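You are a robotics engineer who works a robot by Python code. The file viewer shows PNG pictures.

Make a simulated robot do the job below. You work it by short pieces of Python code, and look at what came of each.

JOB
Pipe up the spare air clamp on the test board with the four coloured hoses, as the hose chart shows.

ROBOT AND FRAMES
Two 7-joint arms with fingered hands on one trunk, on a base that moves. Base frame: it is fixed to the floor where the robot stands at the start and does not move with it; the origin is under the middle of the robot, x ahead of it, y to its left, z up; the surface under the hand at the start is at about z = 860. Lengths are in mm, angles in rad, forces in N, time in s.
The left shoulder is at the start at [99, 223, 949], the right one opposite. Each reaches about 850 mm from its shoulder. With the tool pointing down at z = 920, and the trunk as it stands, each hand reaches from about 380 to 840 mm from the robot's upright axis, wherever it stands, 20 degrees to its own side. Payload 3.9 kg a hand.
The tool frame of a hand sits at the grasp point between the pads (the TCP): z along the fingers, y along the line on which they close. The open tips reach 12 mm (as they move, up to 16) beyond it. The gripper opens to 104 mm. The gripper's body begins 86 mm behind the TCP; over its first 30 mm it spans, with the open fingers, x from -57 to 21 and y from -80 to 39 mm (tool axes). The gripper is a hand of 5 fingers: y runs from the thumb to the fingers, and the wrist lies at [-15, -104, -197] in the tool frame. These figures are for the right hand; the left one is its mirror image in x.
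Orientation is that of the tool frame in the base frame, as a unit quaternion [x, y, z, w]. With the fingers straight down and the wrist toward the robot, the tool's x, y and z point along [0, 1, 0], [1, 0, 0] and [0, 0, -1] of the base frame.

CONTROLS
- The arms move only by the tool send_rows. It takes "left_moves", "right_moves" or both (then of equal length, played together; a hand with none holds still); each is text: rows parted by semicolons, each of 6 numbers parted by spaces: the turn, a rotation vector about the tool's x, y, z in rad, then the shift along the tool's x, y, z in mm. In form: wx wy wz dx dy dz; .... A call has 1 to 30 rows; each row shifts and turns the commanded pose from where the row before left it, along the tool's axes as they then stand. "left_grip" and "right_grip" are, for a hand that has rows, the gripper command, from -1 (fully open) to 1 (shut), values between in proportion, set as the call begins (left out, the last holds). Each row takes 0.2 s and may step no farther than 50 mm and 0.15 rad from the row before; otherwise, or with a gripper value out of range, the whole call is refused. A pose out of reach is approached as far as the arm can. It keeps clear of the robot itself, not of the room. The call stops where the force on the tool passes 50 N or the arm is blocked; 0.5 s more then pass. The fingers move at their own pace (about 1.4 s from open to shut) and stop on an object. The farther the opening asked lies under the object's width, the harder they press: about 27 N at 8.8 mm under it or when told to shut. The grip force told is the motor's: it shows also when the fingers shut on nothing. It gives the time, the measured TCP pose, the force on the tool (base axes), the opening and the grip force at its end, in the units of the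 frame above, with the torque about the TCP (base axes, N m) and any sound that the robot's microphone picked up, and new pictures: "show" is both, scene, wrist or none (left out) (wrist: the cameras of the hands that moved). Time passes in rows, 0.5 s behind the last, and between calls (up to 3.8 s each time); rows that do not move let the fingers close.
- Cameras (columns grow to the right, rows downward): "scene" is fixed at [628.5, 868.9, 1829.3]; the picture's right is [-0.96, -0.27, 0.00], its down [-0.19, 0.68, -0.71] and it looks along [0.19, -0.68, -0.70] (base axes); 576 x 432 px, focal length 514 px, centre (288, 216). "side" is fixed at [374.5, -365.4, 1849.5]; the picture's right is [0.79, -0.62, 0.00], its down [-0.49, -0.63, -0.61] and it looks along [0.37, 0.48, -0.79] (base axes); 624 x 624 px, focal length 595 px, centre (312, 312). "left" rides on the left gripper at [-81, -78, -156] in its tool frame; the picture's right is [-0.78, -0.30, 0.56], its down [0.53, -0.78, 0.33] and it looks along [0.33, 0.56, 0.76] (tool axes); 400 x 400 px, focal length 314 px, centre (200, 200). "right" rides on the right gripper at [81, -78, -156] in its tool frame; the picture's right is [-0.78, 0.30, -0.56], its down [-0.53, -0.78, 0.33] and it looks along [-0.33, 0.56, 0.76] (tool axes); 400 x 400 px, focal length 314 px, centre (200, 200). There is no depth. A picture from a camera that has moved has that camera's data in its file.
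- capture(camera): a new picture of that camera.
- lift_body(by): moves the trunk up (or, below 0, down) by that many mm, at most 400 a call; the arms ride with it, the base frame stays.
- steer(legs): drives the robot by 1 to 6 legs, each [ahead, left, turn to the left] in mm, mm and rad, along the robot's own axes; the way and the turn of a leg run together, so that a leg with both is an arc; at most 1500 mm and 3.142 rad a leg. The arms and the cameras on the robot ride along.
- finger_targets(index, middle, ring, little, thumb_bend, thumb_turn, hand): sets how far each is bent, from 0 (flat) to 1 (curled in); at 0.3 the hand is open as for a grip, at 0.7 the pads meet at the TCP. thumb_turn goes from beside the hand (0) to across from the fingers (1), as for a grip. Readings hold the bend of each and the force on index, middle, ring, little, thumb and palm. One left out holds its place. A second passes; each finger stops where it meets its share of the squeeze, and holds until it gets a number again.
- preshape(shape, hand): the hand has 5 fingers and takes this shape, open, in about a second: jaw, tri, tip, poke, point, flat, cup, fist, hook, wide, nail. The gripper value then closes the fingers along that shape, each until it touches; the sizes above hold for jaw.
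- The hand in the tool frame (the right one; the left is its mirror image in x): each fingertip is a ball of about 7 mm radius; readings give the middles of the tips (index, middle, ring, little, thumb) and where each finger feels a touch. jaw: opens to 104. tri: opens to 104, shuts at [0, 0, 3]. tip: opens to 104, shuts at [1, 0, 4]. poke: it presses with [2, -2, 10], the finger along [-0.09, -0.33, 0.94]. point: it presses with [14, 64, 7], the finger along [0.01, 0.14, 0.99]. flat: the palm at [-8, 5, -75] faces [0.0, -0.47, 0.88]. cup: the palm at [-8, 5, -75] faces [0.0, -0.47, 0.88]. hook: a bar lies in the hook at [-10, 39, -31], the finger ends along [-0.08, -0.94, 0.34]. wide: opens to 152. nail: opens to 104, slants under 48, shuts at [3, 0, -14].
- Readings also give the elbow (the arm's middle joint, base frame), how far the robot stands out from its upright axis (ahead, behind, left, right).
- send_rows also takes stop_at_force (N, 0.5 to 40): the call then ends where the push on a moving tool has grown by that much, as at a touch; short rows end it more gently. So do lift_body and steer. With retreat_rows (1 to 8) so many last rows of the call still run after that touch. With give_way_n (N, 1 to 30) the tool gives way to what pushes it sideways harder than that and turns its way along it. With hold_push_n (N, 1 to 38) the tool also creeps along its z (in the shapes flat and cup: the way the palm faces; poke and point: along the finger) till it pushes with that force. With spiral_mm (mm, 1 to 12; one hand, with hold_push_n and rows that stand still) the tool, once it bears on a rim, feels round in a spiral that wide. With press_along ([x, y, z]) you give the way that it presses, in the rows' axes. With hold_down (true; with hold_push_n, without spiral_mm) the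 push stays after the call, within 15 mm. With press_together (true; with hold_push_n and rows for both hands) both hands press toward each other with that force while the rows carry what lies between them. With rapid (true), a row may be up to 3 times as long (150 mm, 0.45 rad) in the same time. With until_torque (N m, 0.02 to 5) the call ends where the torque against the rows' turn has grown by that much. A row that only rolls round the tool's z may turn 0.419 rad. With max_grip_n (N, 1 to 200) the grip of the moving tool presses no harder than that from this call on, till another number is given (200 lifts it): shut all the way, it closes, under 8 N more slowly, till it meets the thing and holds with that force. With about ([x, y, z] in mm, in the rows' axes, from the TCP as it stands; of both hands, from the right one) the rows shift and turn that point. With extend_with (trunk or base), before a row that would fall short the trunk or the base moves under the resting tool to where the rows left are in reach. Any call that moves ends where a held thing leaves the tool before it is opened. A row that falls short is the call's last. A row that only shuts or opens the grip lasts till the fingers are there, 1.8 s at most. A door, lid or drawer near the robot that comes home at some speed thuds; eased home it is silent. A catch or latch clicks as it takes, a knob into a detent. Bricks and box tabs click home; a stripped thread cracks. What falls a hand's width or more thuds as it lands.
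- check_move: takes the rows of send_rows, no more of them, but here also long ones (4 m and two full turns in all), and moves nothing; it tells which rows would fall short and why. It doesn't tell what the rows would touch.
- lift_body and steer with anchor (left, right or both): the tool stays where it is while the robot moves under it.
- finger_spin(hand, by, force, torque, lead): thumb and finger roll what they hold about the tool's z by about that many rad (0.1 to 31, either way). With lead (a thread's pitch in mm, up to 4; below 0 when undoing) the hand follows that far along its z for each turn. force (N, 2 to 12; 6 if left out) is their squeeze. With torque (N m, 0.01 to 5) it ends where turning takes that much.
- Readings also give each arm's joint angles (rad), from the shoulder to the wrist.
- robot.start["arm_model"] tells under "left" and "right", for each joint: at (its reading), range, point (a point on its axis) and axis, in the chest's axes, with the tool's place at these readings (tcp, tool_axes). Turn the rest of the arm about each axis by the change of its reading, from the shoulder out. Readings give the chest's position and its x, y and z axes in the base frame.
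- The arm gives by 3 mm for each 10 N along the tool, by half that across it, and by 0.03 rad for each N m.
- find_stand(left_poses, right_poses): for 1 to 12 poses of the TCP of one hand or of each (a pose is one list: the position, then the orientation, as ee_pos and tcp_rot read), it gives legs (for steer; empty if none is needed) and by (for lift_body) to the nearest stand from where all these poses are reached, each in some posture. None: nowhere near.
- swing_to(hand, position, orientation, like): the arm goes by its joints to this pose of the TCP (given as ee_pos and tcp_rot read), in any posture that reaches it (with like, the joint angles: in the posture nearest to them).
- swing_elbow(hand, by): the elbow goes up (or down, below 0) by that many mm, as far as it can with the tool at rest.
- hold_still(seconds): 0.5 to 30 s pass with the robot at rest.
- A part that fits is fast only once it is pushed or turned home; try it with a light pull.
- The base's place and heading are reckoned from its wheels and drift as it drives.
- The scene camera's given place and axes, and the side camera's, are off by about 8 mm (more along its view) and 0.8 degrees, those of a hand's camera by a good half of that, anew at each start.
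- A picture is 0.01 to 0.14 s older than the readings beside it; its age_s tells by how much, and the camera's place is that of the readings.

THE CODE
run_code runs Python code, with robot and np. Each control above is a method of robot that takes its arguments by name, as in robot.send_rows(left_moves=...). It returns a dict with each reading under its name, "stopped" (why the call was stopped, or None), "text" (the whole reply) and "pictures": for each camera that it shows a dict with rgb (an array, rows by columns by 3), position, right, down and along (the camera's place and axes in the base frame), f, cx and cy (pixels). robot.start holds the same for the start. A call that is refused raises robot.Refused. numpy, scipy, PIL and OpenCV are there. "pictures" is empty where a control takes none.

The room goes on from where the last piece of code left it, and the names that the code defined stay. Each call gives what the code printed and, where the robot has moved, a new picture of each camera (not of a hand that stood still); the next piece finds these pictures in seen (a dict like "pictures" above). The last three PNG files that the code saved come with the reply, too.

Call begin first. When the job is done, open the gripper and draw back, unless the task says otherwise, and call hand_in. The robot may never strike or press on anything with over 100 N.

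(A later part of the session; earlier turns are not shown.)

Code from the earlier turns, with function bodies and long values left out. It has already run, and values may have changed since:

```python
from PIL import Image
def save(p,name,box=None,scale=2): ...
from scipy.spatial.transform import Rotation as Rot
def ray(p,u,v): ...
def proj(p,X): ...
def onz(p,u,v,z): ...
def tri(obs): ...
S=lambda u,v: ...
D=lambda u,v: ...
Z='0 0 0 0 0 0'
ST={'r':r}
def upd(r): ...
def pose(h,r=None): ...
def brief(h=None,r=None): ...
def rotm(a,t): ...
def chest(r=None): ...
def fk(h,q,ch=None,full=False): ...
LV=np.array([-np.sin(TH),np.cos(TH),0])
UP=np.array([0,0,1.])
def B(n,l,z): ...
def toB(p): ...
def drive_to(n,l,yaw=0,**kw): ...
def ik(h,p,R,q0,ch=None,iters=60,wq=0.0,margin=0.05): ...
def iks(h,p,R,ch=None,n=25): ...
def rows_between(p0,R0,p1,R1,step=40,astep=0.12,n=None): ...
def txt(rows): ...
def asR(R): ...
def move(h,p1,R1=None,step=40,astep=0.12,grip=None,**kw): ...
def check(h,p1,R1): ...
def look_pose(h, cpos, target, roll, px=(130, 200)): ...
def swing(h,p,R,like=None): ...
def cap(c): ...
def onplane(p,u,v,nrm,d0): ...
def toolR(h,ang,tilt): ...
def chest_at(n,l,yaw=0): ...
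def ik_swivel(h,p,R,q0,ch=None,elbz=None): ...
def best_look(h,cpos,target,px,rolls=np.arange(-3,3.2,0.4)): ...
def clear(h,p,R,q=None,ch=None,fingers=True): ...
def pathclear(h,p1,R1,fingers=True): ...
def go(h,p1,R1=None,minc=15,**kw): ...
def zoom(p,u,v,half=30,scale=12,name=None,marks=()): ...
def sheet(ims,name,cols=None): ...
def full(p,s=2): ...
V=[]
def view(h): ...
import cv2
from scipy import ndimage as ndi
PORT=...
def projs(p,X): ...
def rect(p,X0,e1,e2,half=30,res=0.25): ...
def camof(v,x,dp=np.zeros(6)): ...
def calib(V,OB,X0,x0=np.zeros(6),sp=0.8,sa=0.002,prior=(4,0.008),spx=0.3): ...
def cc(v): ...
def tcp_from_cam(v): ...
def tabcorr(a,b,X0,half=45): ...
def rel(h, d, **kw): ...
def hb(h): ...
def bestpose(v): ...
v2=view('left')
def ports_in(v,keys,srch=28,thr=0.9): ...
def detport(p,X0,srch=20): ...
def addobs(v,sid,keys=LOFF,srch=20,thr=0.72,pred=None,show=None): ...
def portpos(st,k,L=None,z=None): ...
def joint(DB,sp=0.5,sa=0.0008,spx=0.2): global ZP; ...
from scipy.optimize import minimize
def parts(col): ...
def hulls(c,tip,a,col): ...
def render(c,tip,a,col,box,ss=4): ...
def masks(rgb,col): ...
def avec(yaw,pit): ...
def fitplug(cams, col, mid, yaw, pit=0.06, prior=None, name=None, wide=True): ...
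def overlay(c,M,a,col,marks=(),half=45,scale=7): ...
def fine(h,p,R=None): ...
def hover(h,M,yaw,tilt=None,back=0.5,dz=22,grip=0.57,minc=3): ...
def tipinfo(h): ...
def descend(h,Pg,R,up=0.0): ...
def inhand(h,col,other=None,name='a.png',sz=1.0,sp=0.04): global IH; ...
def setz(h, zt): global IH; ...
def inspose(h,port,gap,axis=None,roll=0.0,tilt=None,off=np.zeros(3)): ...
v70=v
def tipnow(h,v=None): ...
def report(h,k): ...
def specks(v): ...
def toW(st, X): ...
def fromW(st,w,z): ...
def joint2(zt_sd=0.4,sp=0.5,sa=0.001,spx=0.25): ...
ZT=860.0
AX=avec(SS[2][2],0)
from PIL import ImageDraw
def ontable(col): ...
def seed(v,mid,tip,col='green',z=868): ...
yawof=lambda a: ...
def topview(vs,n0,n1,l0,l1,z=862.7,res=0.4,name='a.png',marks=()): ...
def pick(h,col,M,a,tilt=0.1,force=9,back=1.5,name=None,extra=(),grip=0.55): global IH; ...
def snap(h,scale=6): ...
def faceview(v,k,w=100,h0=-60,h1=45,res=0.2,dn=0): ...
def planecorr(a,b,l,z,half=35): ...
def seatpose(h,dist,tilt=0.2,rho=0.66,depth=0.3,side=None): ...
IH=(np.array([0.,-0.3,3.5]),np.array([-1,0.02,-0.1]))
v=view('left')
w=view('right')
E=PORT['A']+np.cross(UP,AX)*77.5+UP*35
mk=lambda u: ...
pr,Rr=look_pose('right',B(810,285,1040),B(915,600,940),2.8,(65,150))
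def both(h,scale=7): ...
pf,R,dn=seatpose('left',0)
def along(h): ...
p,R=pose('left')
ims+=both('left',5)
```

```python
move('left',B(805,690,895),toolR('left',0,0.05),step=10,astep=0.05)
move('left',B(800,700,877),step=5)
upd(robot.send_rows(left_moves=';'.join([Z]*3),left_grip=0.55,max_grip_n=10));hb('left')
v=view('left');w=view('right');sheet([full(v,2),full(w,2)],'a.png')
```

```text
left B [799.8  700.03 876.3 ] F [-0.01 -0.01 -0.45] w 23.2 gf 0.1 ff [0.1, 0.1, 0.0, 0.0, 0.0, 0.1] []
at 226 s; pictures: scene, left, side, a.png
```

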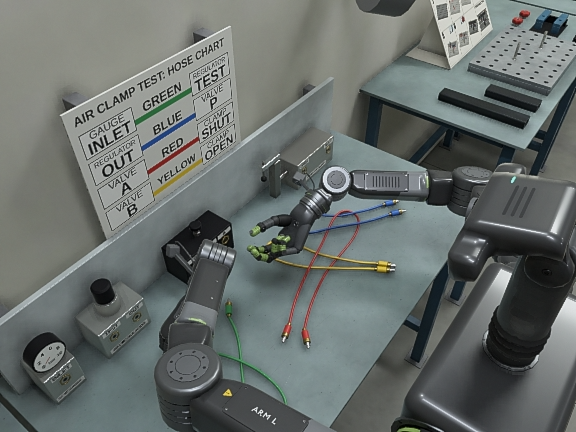

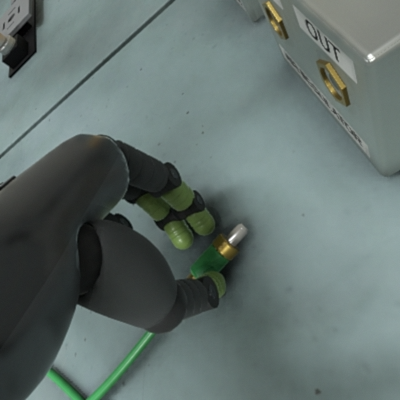

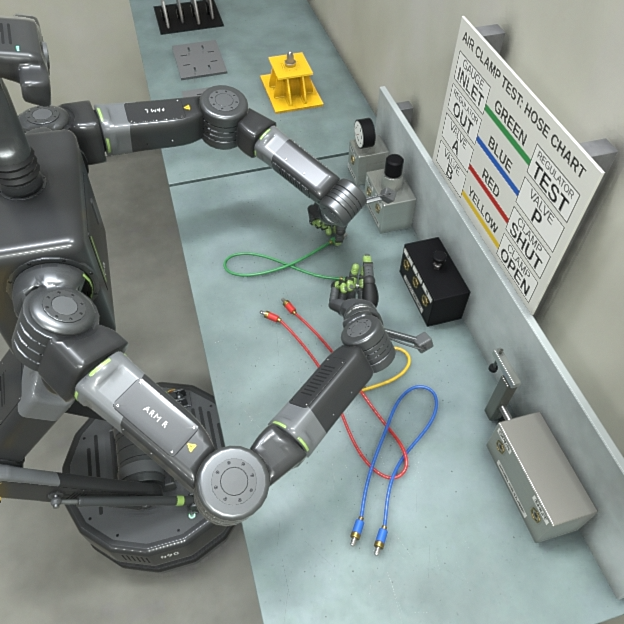

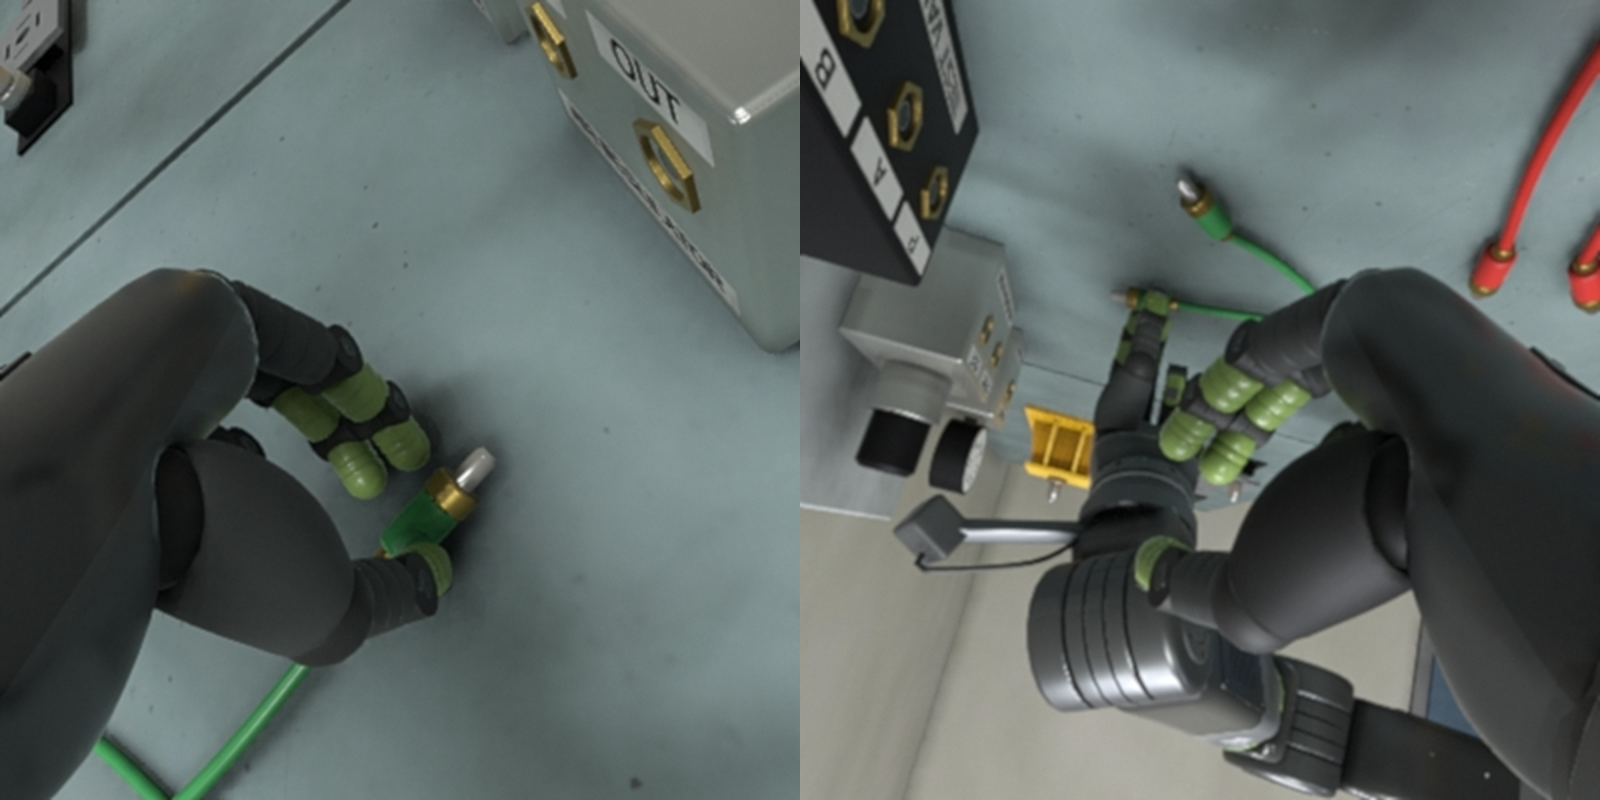

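```python
def masks(rgb,col):
    f=cv2.GaussianBlur(rgb.astype(np.float32),(0,0),0.5);R,G,B_=f[...,0],f[...,1],f[...,2];S_=R+G+B_+30
    sg=lambda x,w:1/(1+np.exp(-np.clip(x/w,-20,20)))
    rg=(R-G)/S_;rb=(R-B_)/S_
    brass=sg(rb-0.06,0.018)*sg(rg+0.04,0.015)*sg(0.15-rg,0.02)
    lime=sg(rb-0.05,0.012)*sg(-rg-0.045,0.01)
    if col=='green':m=sg((G-(R+B_)/2)/S_-0.11,0.02)*(1-lime)*(1-brass)
    elif col=='red':m=sg(rg-0.15,0.03)
    elif col=='blue':m=sg(-rb-0.15,0.03)
    else:m=brass*1.0
    steel=sg(rg+0.022,0.006)*sg(0.06-rb,0.015)*sg(G-55,6)*sg(0.06-rg,0.015)
    dark=sg(0.03-(f.max(2)-f.min(2))/S_,0.006)*sg(80-G,6)
    occ=ndi.grey_opening(np.clip(lime+dark,0,1),size=(4,4))
    return m,brass,steel,occ
def mshow(v,u0,v0,half=40,col='green',s=5):
    r=v['rgb'][v0-half:v0+half,u0-half:u0+half];m,b,st,oc=masks(r,col)
    o=np.dstack([b+st,m+b*0.6+st,st+oc*0.7]);return [Image.fromarray(r).resize((2*half*s,)*2,Image.BICUBIC),Image.fromarray((np.clip(o,0,1)*255).astype(np.uint8)).resize((2*half*s,)*2,Image.BICUBIC)]
sheet(mshow(v,210,250)+mshow(v2,210,250)+mshow(w,175,150)+mshow(v70,210,250),'a.png',4)
```

```text
at 226 s; pictures: a.png
```

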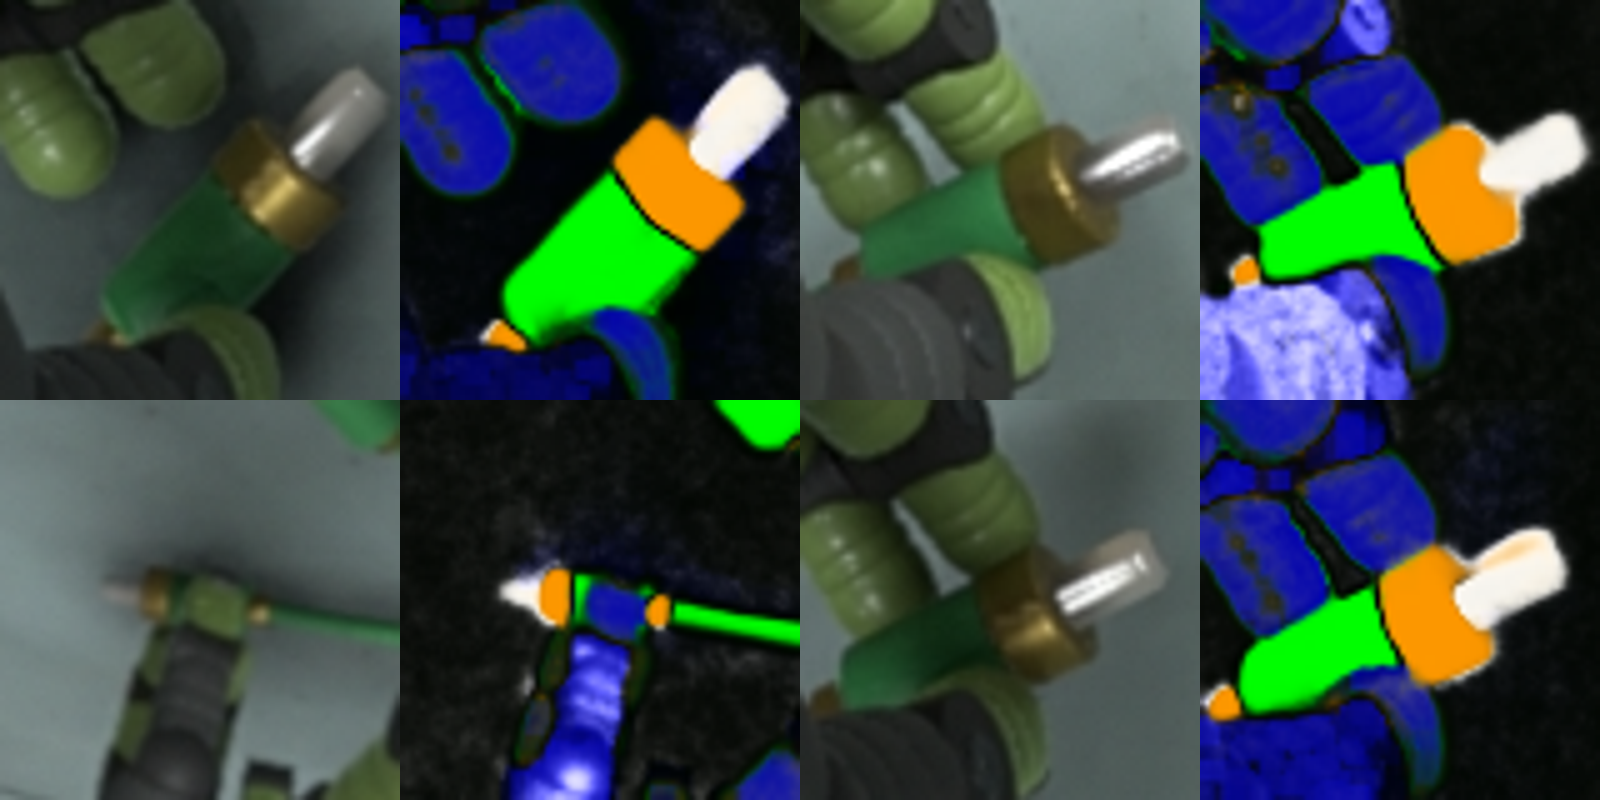

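```python
def render(c,tip,a,col,box,ss=4):
    im=np.zeros(((box[3]-box[1])*ss,(box[2]-box[0])*ss),np.uint8)
    for _,h,lab in hulls(c,tip,a,col):cv2.fillConvexPoly(im,np.round(((h-box[:2])*ss-0.5)*16).astype(np.int32),lab,shift=4)
    sz=(box[2]-box[0],box[3]-box[1])
    return [cv2.GaussianBlur(cv2.resize((im==l).astype(np.float32),sz,interpolation=cv2.INTER_AREA),(0,0),0.5) for l in (1,2,3)]
def fitplug(cams,col,mid,yaw,pit=0.06,prior=None,name=None,wide=True,wts=None):
    x=np.array([0,0,0,yaw*30,pit*30]);base=[]
    for c in cams:
        uv=proj(c,mid);sc=314/np.linalg.norm(mid-c['position']);r=int(42*sc)+4
        box=np.array([max(0,int(uv[0])-r),max(0,int(uv[1])-r),min(400,int(uv[0])+r),min(400,int(uv[1])+r)])
        base.append((c,box,sc)+masks(c['rgb'][box[1]:box[3],box[0]:box[2]],col))
    def prep(x,grow):
        a=avec(x[3]/30,x[4]/30);M=mid+x[:3];data=[]
        for i,(c,box,sc,m,b,st,oc) in enumerate(base):
            m1,b1,s1=render(c,M+30*a,a,col,box)
            dz=ndi.distance_transform_edt(s1<0.5);dall=ndi.distance_transform_edt((m1+b1+s1)<0.5);dm=ndi.distance_transform_edt(m1<0.5)
            zone=(dz<grow*sc+1)&(dz<dm);ring=zone&(dz>max(1.5,0.6*grow*sc))&(dall>1.5)
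            ws=zone*(1.0 if ring.sum()>3 and st[ring].mean()<0.45 else 0.0)
            w=(dall<grow*sc+1)*(1-np.clip(oc+st*(dz>grow*sc+1),0,1))
            data.append((c,box,m,b,st,w,ws,(wts[i] if wts else 1.0)/sc))
        return data
    def cost(x,bl,data):
        a=avec(x[3]/30,x[4]/30);M=mid+x[:3];t=0
        for c,box,m,b,st,w,ws,k in data:
            m1,b1,s1=render(c,M+30*a,a,col,box)
            e=[(m1+b1-m)*w] if col=='yellow' else [(m1-m)*w,(b1-b)*w]
            e.append((s1+b1-np.clip(st+b,0,1))*ws)
            t+=k*sum((((cv2.GaussianBlur(q,(0,0),bl) if bl else q))**2).sum() for q in e)
        return t+(prior(M,a) if prior else 0)
    for bl,st_,grow in (((3,3.,9),) if wide else ())+((1.5,1.2,4.5),(0.7,0.7,3),(0,0.4,3)):
        data=prep(x,grow)
        x=minimize(cost,x,args=(bl,data),method='Nelder-Mead',options=dict(initial_simplex=np.vstack([x,x+np.eye(5)*st_]),xatol=0.03,fatol=0.02,maxfev=450)).x
    a=avec(x[3]/30,x[4]/30);M=mid+x[:3]
    print('fit mid',toB(M),'yaw %.1f pitch %.1f'%(np.degrees(x[3]/30),np.degrees(x[4]/30)),'tip',toB(M+30*a),'cost %.0f'%cost(x,0,data))
    if name: sheet([overlay(c,M,a,col,half=int(36*314/np.linalg.norm(M-c['position'])),scale=max(4,int(np.linalg.norm(M-c['position'])/36))) for c in cams],name)
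    return M,a
M0,yw=seed(v,(425/2,520/2),(488/2,450/2))
M,a=fitplug([cc(v),cc(w)],'green',M0,yw,name='a.png')
```

```text
fit mid [804.53 694.94 868.86] yaw 17.1 pitch 1.6 tip [833.19 703.76 869.7 ] cost 160
at 226 s; pictures: a.png
```

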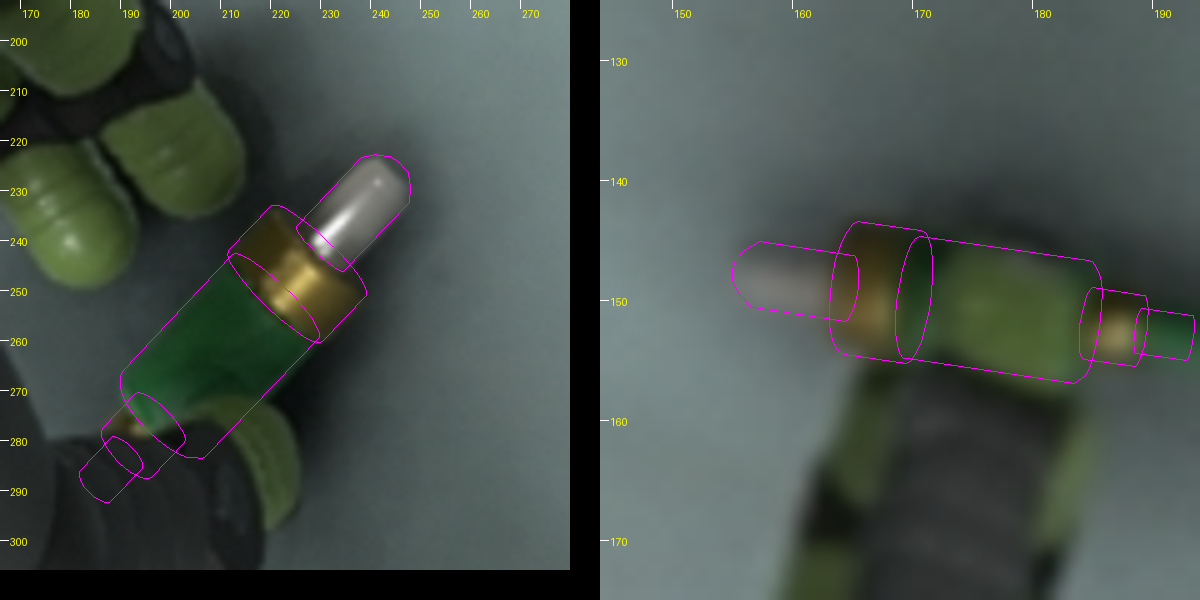

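```python
def gripR(h,yaw,tilt=0.04,roll=0.04):
    sg=1 if h=='left' else -1
    return Rot.from_rotvec(avec(yaw,0)*sg*roll)*Rot.from_matrix(toolR(h,yaw,tilt))
print('thumb dir',toB(gripR('left',0).apply([0,-1,0]))*100,toB(gripR('right',0).apply([0,-1,0]))*100)
def descend(h,Pg,R,press=0.6):
    fine(h,np.r_[Pg[:2],ZT+21],R)
    pp,_=bestpose(view(h));d=Pg-pp;rel(h,[d[0],d[1],ZT+15.5-pp[2]])
    r=rel(h,[0,0,-4.5],step=0.75,stop_at_force=2.0)
    if press: rel(h,[0,0,-press])
    pp,_=bestpose(view(h));print('down at',toB(pp),'want',toB(Pg));hb(h);print(ST['r'].get(h+'_touch'))
def pick(h,col,M,a,tilt=0.04,force=10,back=1.5,name=None,extra=(),grip=0.55,obs=False,roll=0.04):
    global IH
    o='right' if h=='left' else 'left';yaw=yawof(a)
    go(h,M-avec(yaw,0)*back+[0,0,27],gripR(h,yaw,tilt,roll),grip=grip,minc=2)
    v=view(h);ex=[cc(e) for e in extra]+([cc(view(o))] if obs else [])
    M,a=fitplug([cc(v)]+ex,col,M,yaw,prior=ontable(col),wide=False);yaw=yawof(a)
    descend(h,M-avec(yaw,0)*back,gripR(h,yaw,tilt,roll))
    upd(robot.send_rows(**{h+'_moves':';'.join([Z]*4),h+'_grip':1.0},max_grip_n=force));tipinfo(h)
    v2=view(h);cs=[cc(v2)]+([cc(view(o))] if obs else [])
    M2,a2=fitplug(cs,col,M,yaw,prior=ontable(col),wide=False)
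    pp,RR=bestpose(v2);IH=(RR.inv().apply(M2-pp),RR.inv().apply(a2));print('in tool',IH[0],IH[1]*100)
    if name:sheet([overlay(cc(v),M,a,col,scale=6),overlay(cs[0],M2,a2,col,scale=6)],name)
    return M2,a2
def inhand(h,col,obs=True,name='a.png',sz=1.0,sp=0.05):
    global IH
    o='right' if h=='left' else 'left'
    v=view(h);pp,RR=tcp_from_cam(v);M0=pp+RR.apply(IH[0]);a0=RR.apply(IH[1]);zt=RR.apply([0,0,1.])
    pr=lambda M,a:2*(((M-M0)@zt)/sz)**2+2*(((a-a0)@zt)/sp)**2
    M,a=fitplug([cc(v)]+([cc(view(o))] if obs else []),col,M0,yawof(a0),np.arcsin(a0[2]),prior=pr,name=name,wide=False)
    IH=(RR.inv().apply(M-pp),RR.inv().apply(a));print('in tool',IH[0],IH[1]*100)
    return v,M,a
rel('left',UP*22,step=8)
M,a=pick('left','green',M,a,obs=True,name='b.png')
rel('left',UP*15,step=5);tipinfo('left')
go('left',B(820,740,915),gripR('left',0,0.04,0),step=15,astep=0.08);tipinfo('left')
v,M,a=inhand('left','green')
```

```text
thumb dir [  0.   -99.92  -4.  ] [ 0.   99.92 -4.  ]
fit mid [804.58 695.86 868.05] yaw 16.7 pitch 2.8 tip [833.28 704.46 869.51] cost 130
STOPPED stopped in row 5 (left hand): the force on the tool changed by as much as was asked; the commanded pose now lies on the row's line, as far along as the tool got
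down at [804.17 696.14 872.49] want [803.14 695.43 868.05]
left B [803.67 696.3  873.2 ] F [-0.2   0.24  0.7 ] w 23.6 gf 0.1 ff [0.1, 0.0, 0.0, 0.0, 1.0, 0.0] []
[None, None, None, None, [-3.6, -22.3, 11.7]]
t 233.2 w 10.9 gf 10.0 ff [5.  4.3 9.9] tips [ -9.5  12.2   4.3   9.9  12.3   4.4  -0.4 -13.2   3. ] touch [[-8.9, 7.9, 4.2], [8.9, 6.7, 3.8], [-0.3, -8.3, 4.0]]
fit mid [805.05 694.96 868.12] yaw 14.4 pitch 2.5 tip [834.08 702.41 869.42] cost 205
in tool [-0.43 -1.51  4.2 ] [-99.92  -3.91   0.56]
t 234.2 w 10.6 gf 10.2 ff [4.5 4.4 9. ] tips [ -6.9  13.6   3.8   9.9  12.3   4.4  -0.4 -13.2   3. ] touch [[-9.1, 8.3, 3.3], [8.9, 6.3, 4.9], [-0.1, -6.6, 2.6]]
t 235.4 w 10.6 gf 10.0 ff [4.6 4.1 9.2] tips [ -6.9  13.6   3.8   9.9  12.3   4.4  -0.4 -13.2   3. ] touch [[-8.3, 7.7, 4.6], [9.0, 6.4, 5.0], [-0.3, -6.9, 3.4]]
fit mid [821.45 739.23 910.77] yaw 0.7 pitch 0.1 tip [851.44 739.6  910.84] cost 148
in tool [ 0.03 -2.18  3.59] [-99.94   1.93   2.97]
at 236 s; pictures: scene, left, side, b.png, a.png
```

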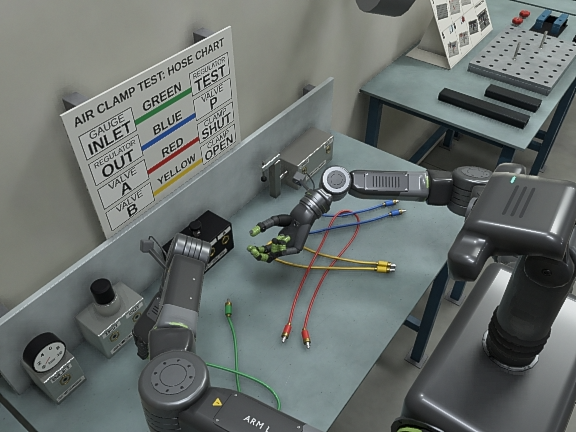

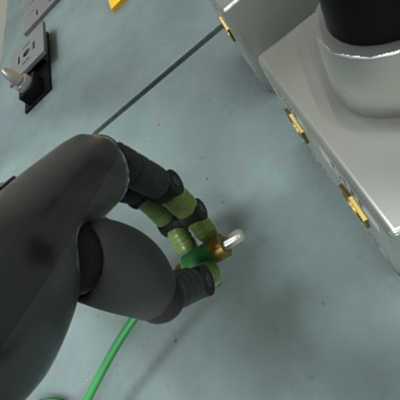

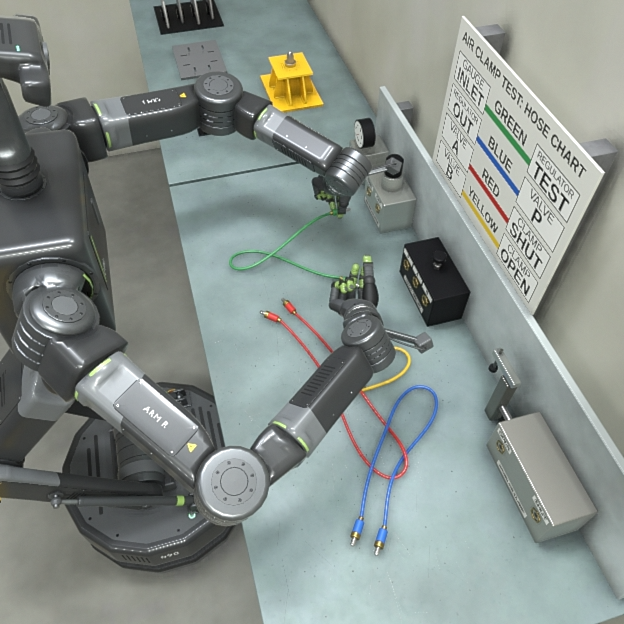

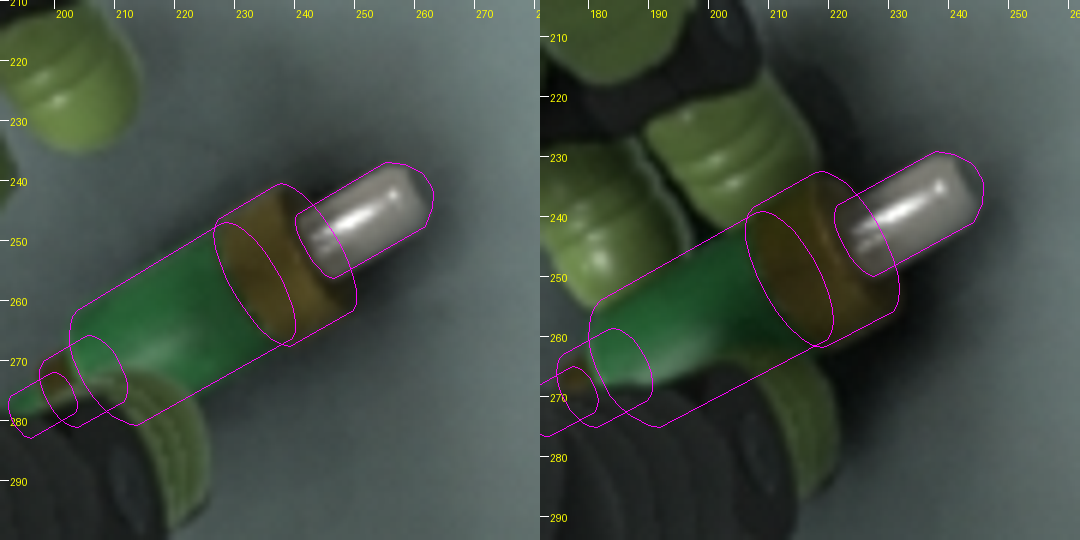

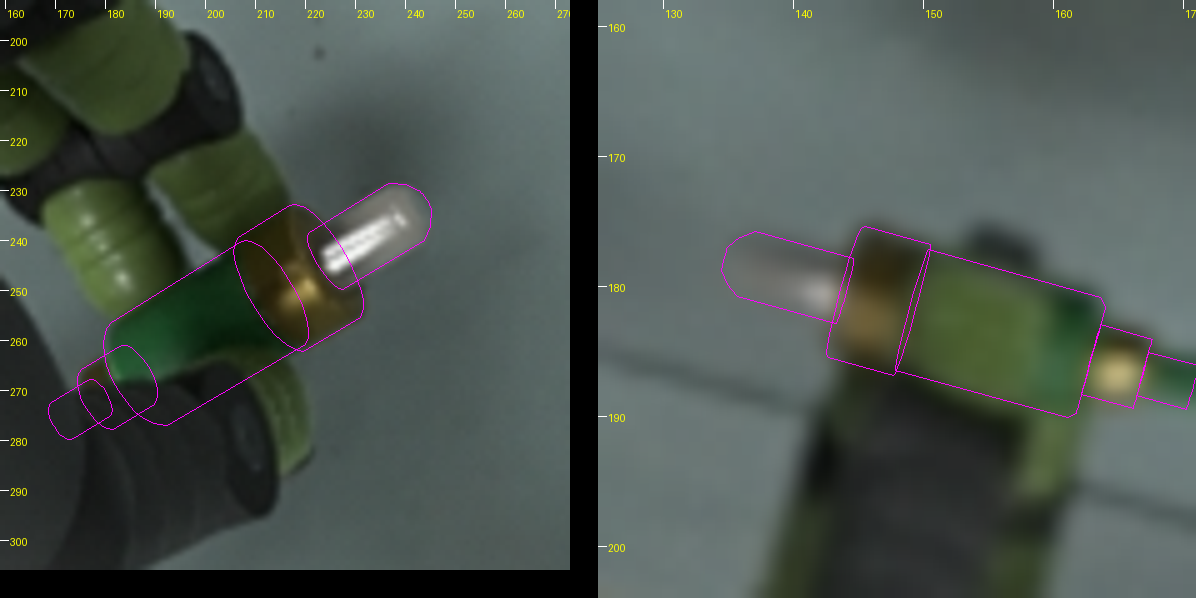

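```python
def inspose(h,port,gap,roll=0.0,off=np.zeros(3)):
    R0=gripR(h,yawof(AX),0.04,roll)
    a0=R0.apply(IH[1]);cr=np.cross(a0,AX);R=Rot.from_rotvec(cr/max(np.linalg.norm(cr),1e-9)*np.arcsin(np.linalg.norm(cr)))*R0
    return port-AX*gap+off-R.apply(IH[0]+30*IH[1]),R
ROLL=-0.1
p,R=inspose('left',PORT['INLET'],45,ROLL);print(clear('left',*inspose('left',PORT['INLET'],-14,ROLL),fingers=False))
go('left',p,R,step=20,minc=3)
pr,Rr=look_pose('right',B(790,440,1030),B(890,860,915),2.8,(90,150));print(toB(pr),pathclear('right',pr,Rr),check('right',pr,Rr).split('\n')[0])
go('right',pr,Rr);tipinfo('left')
v,M,a=inhand('left','green',name=None)
def portcheck(h,k,col,name='a.png'):
    o='right' if h=='left' else 'left';v=view(h);w=view(o);pp,RR=tcp_from_cam(v);M=pp+RR.apply(IH[0]);a=RR.apply(IH[1])
    print('tip-port',toB(M+30*a-PORT[k]),'axis',toB(a)*57.3)
    e=np.cross(UP,AX);ims=[]
    for u in (v,w):
        c=cc(u);mk=[tuple(proj(c,PORT[k]))]+[tuple(proj(c,PORT[k]-AX*1.5+13.8*(np.cos(t)*UP+np.sin(t)*e)))+('cyan',) for t in np.arange(6)*np.pi/3]
        D_=np.linalg.norm(M-c['position']);ims.append(overlay(c,M,a,col,marks=mk,half=int(55*314/D_),scale=max(4,int(D_/48))))
    sheet(ims,name)
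p,R=inspose('left',PORT['INLET'],12,ROLL);fine('left',p,R)
portcheck('left','INLET','green')
```

```text
(-4, 'h5', 'dial')
[ 754.66  628.86 1021.94] (82, 'h2', 'table') every row is in reach
t 241.1 w 10.5 gf 9.6 ff [4.7 3.8 8.7] tips [ -6.9  13.6   3.8   9.9  12.3   4.4  -0.4 -13.2   3. ] touch [[-9.4, 8.1, 3.7], [8.3, 7.0, 5.2], [-0.4, -6.7, 4.9]]
fit mid [834.92 901.02 915.25] yaw 1.0 pitch 1.3 tip [864.91 901.56 915.95] cost 204
in tool [ 0.22 -2.52  3.47] [-99.92   3.9    0.47]
tip-port [-11.23  -0.51  -1.18] axis [57.3   0.02  0.12]
at 242 s; pictures: scene, right, left, side, a.png
```

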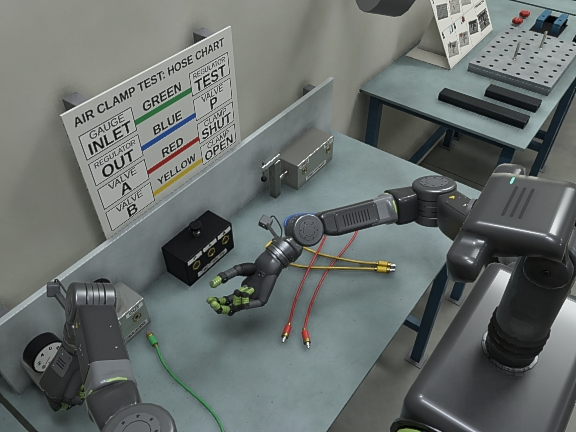

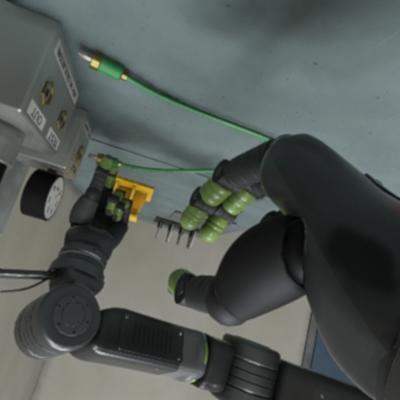

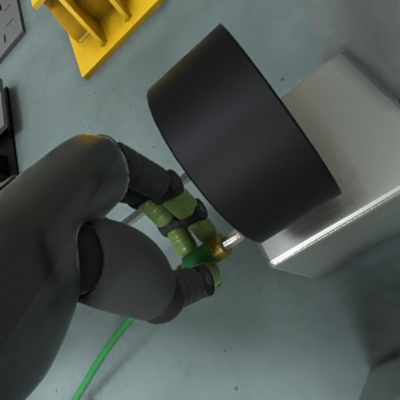

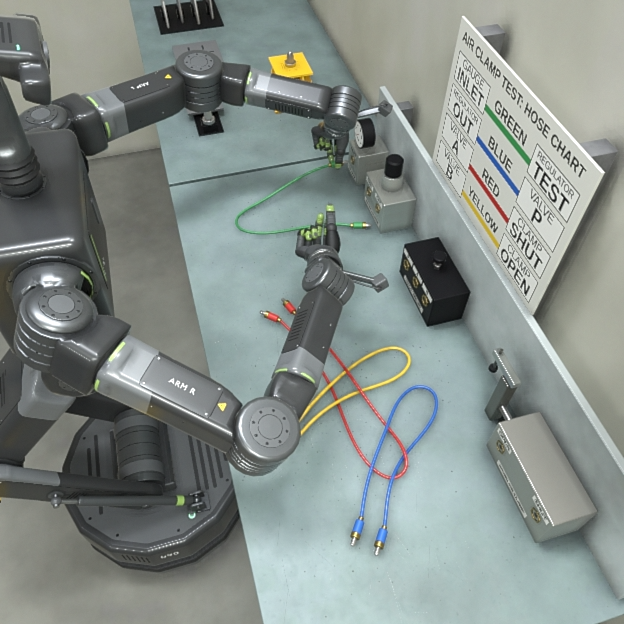

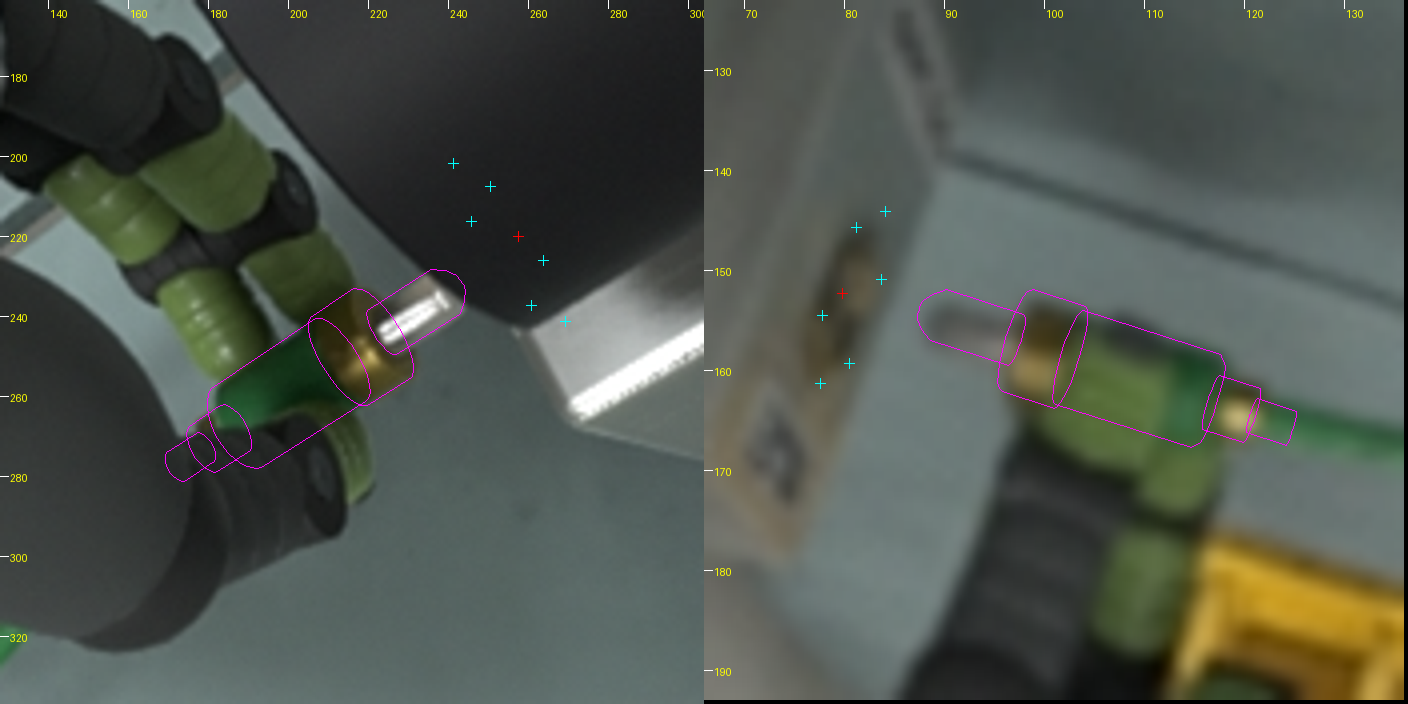

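```python
def sideview(w,k,dl=0,n0=-90,n1=110,z0=-40,z1=200,res=0.3):
    c=cc(w);ns=np.arange(n0,n1,res);zs=np.arange(z1,z0,-res);Ng,Zg=np.meshgrid(ns,zs);e=np.cross(UP,AX)
    uv=projs(c,PORT[k]+dl*e+Ng[...,None]*AX+Zg[...,None]*UP)-0.5
    im=Image.fromarray(cv2.remap(c['rgb'],uv[...,0].astype(np.float32),uv[...,1].astype(np.float32),cv2.INTER_CUBIC));d=ImageDraw.Draw(im)
    for n in range(n0,n1+1,10):
        d.text(((n-n0)/res-6,2),str(n),fill='yellow')
        for z in range(z0,z1+1,10): x,y=(n-n0)/res,(z1-z)/res;d.point([(x,y),(x+1,y),(x,y+1),(x+1,y+1)],fill='red')
    for z in range(z0,z1+1,10): d.text((2,(z1-z)/res-5),str(z),fill='yellow')
    return im
w=view('right');sheet([sideview(w,'INLET',0),sideview(w,'INLET',-35)],'a.png')
print(toB(tri([(cc(V[0]),156,98),(cc(V[7]),58,22),(cc(V[6]),98,103.5)])[0]-PORT['INLET']))
```

```text
[11.91  3.96 73.14]
at 242 s; pictures: a.png
```

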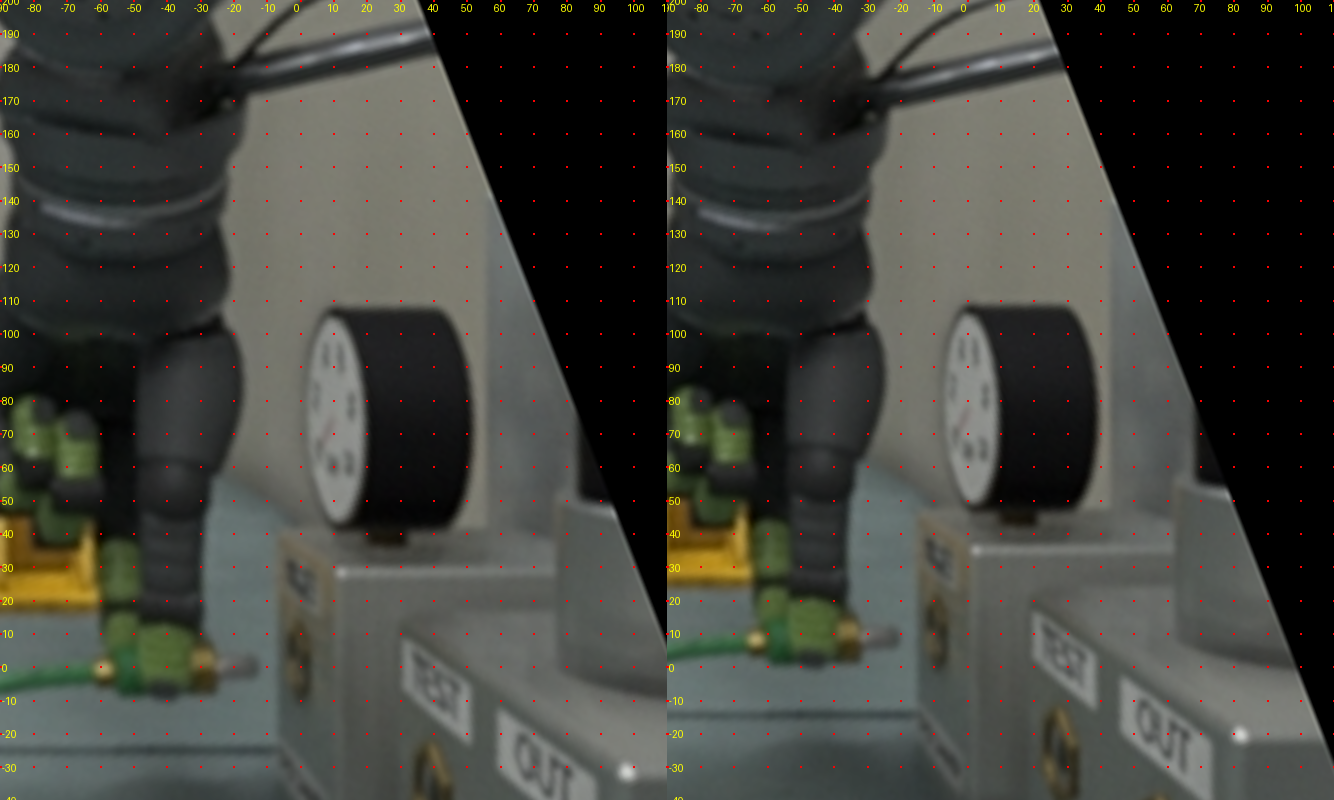

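```python
def state(h,k):
    v=view(h);pp,RR=bestpose(v);T=pp+RR.apply(IH[0]+30*IH[1]);r=ST['r']
    print('tip-port',toB(T-PORT[k]),'F',toB(np.array(r.get(h+'_mean force',r[h+'_force']))),[l for l in r['text'].split('\n') if 'sound' in l.lower() or 'heard' in l.lower() or 'click' in l.lower()]);tipinfo(h)
def obsim(h,k,half=30,scale=9):
    o='right' if h=='left' else 'left';w=view(o);return zoom(w,*proj(cc(w),PORT[k]-AX*18),half=half,scale=scale)
rel('left',AX*7+LV*0.5+UP*1.0,step=4);state('left','INLET');ims=[obsim('left','INLET')]
rel('left',AX*12,step=0.75,stop_at_force=3.5);state('left','INLET');ims.append(obsim('left','INLET'))
ims.append(snap('left'));sheet(ims,'a.png')
```

```text
tip-port [-4.47 -0.39  0.51] F [ 0.52 -1.3  -0.6 ] []
t 243.3 w 10.6 gf 10.3 ff [4.5 4.1 9.1] tips [ -9.9  12.1   3.3   9.9  12.3   4.4   1.5 -12.4   2.9] touch [[-9.6, 6.7, 4.7], [9.0, 7.1, 5.2], [0.1, -8.3, 3.9]]
tip-port [ 5.13 -0.41 -0.33] F [-3.19  0.98 -0.7 ] []
t 246.8 w 10.4 gf 10.1 ff [4.1 3.8 8.2] tips [ -8.1  12.2   3.2   8.9  10.9   3.3   0.1 -13.7   2.8] touch [[-8.5, 7.3, 5.2], [9.1, 5.2, 5.1], [-0.2, -8.5, 4.5]]
at 247 s; pictures: scene, left, side, a.png
```

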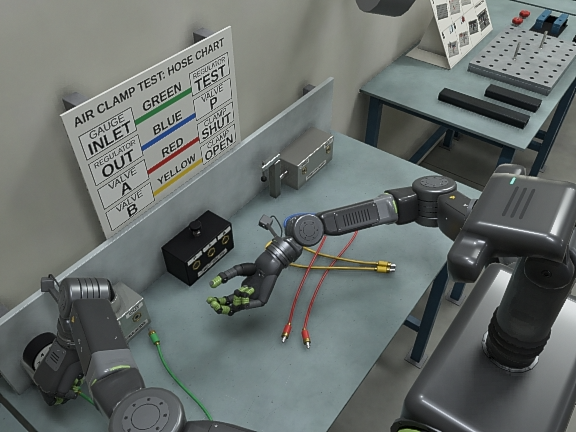

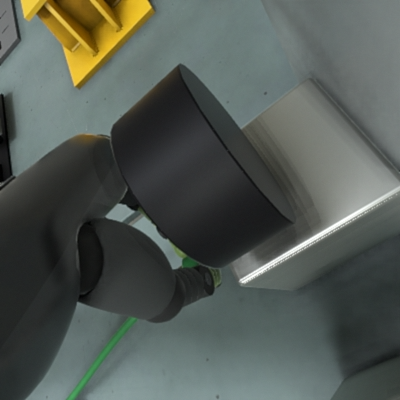

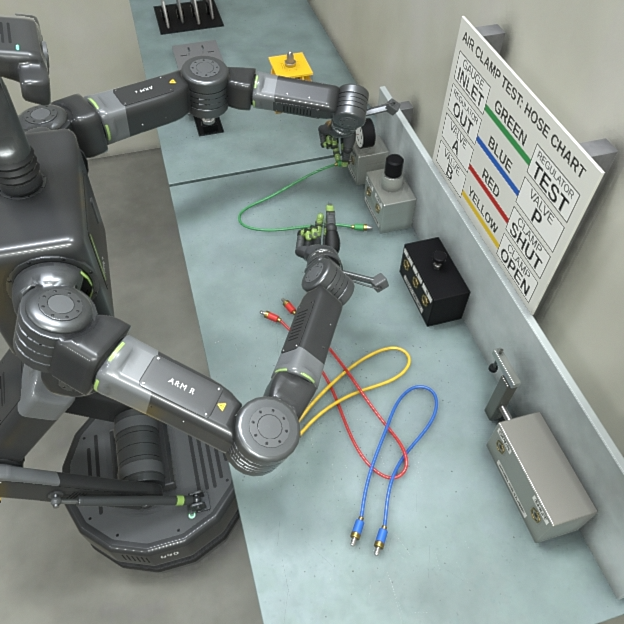

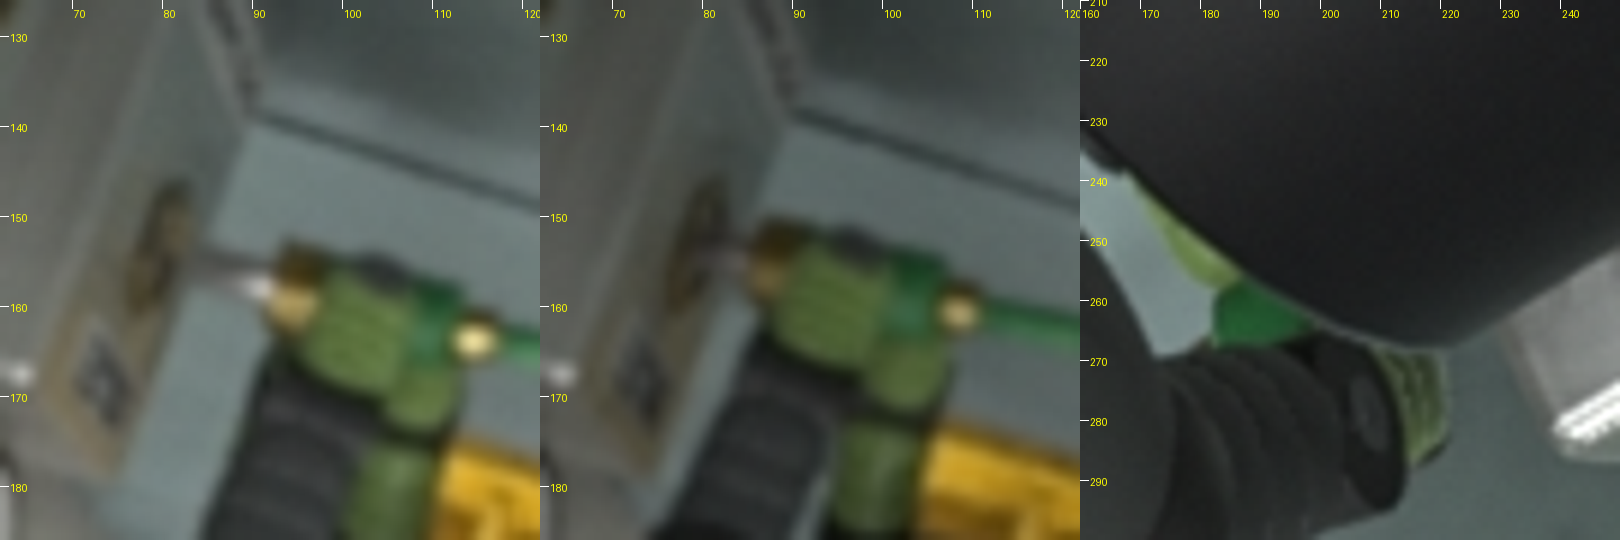

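```python
r=rel('left',AX*6+LV*0.5-UP*0.7,step=1.0,stop_at_force=12,max_grip_n=15,grip=1.0);state('left','INLET');ims=[obsim('left','INLET')]
print([l for l in r['text'].split('\n') if not l.startswith(('left_','right_'))])
ims.append(snap('left'));sheet(ims,'a.png')
```

```text
tip-port [10.47  0.94 -0.43] F [-8.15  1.26  2.7 ] []
t 248.5 w 8.5 gf 15.3 ff [ 7.9  6.9 14.8] tips [ -9.9  11.8   4.3   9.3  10.8   4.2   1.9 -11.9   3.5] touch [[-8.9, 7.1, 5.8], [9.0, 6.6, 5.1], [1.2, -7.6, 3.6]]
['time: 248.5', "left joints allow a turn about the tool's z of: [2.618, -0.175]", 'trunk travel left (down, up): [-290.0, 102.0]', 'robot x, y, heading: [443.1, 445.3, -0.387]', 'stands out: [671.0, 373.0, 392.0, 480.0]', 'chest position: [426.9, 454.7, 1175.1]', 'chest axes: [[0.9253, -0.3771, -0.0392], [0.3774, 0.926, -0.0003], [0.0364, -0.0145, 0.9992]]']
at 249 s; pictures: scene, left, side, a.png
```

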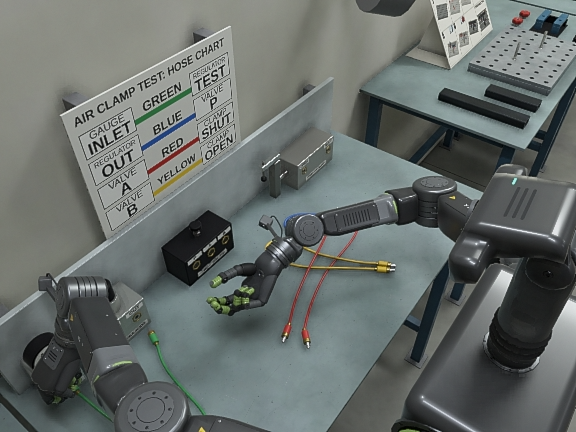

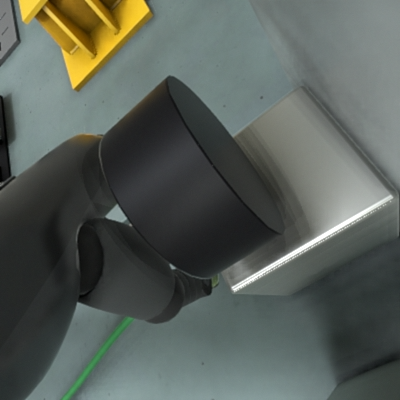

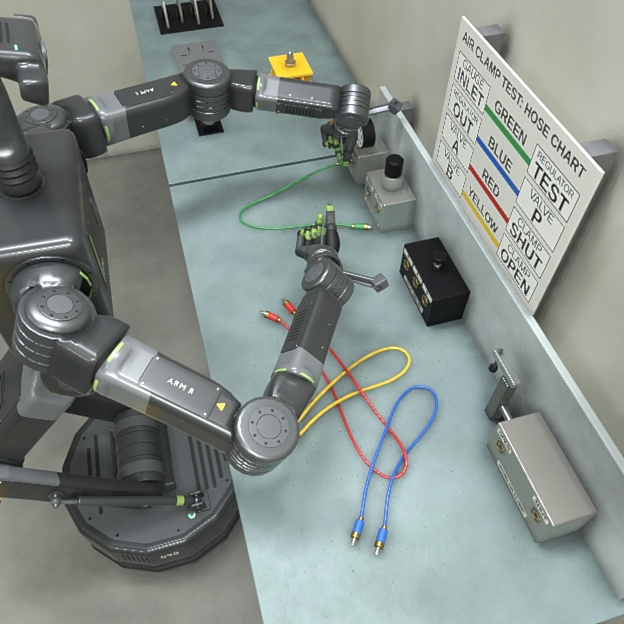

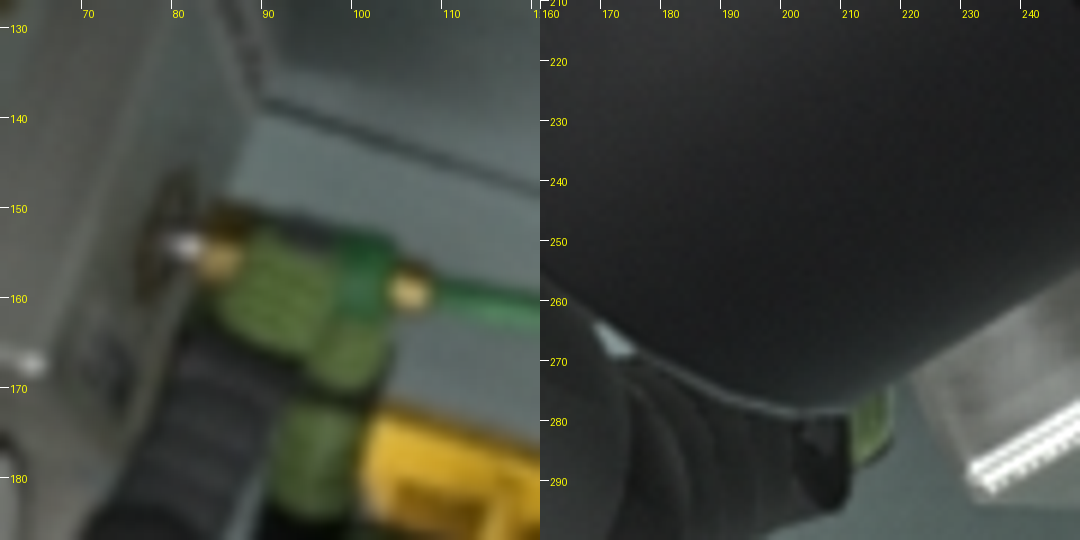

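```python
def notes(r): return [l for l in r['text'].split('\n') if not l.startswith(('left_','right_','time','trunk','robot x','stands','chest','left joints','right joints'))]
r=rel('left',AX*7+UP*0.3,step=1.0,stop_at_force=14,max_grip_n=20,grip=1.0);state('left','INLET');ims=[obsim('left','INLET')]
print(notes(r),[k for k in r if not k.startswith(('left_','right_'))])
ims.append(sideview(view('right'),'INLET',0,-70,30,-30,30,0.12));sheet(ims,'a.png')
```

```text
tip-port [13.38  1.58  0.94] F [-17.77  -0.01   2.7 ] []
t 251.8 w 9.0 gf 20.5 ff [14.8  9.7 17.3] tips [ -6.8  11.2   2.8  10.2   9.8   3.1   3.8 -12.4   2.1] touch [[-7.1, 7.1, 3.9], [9.4, 6.4, 5.0], [4.2, -8.3, 4.4]]
[] ['stopped', 'text', 'time', "left joints allow a turn about the tool's z of", 'trunk travel left (down, up)', 'robot x, y, heading', 'stands out', 'chest position', 'chest axes', 'pictures']
at 252 s; pictures: scene, left, side, a.png
```

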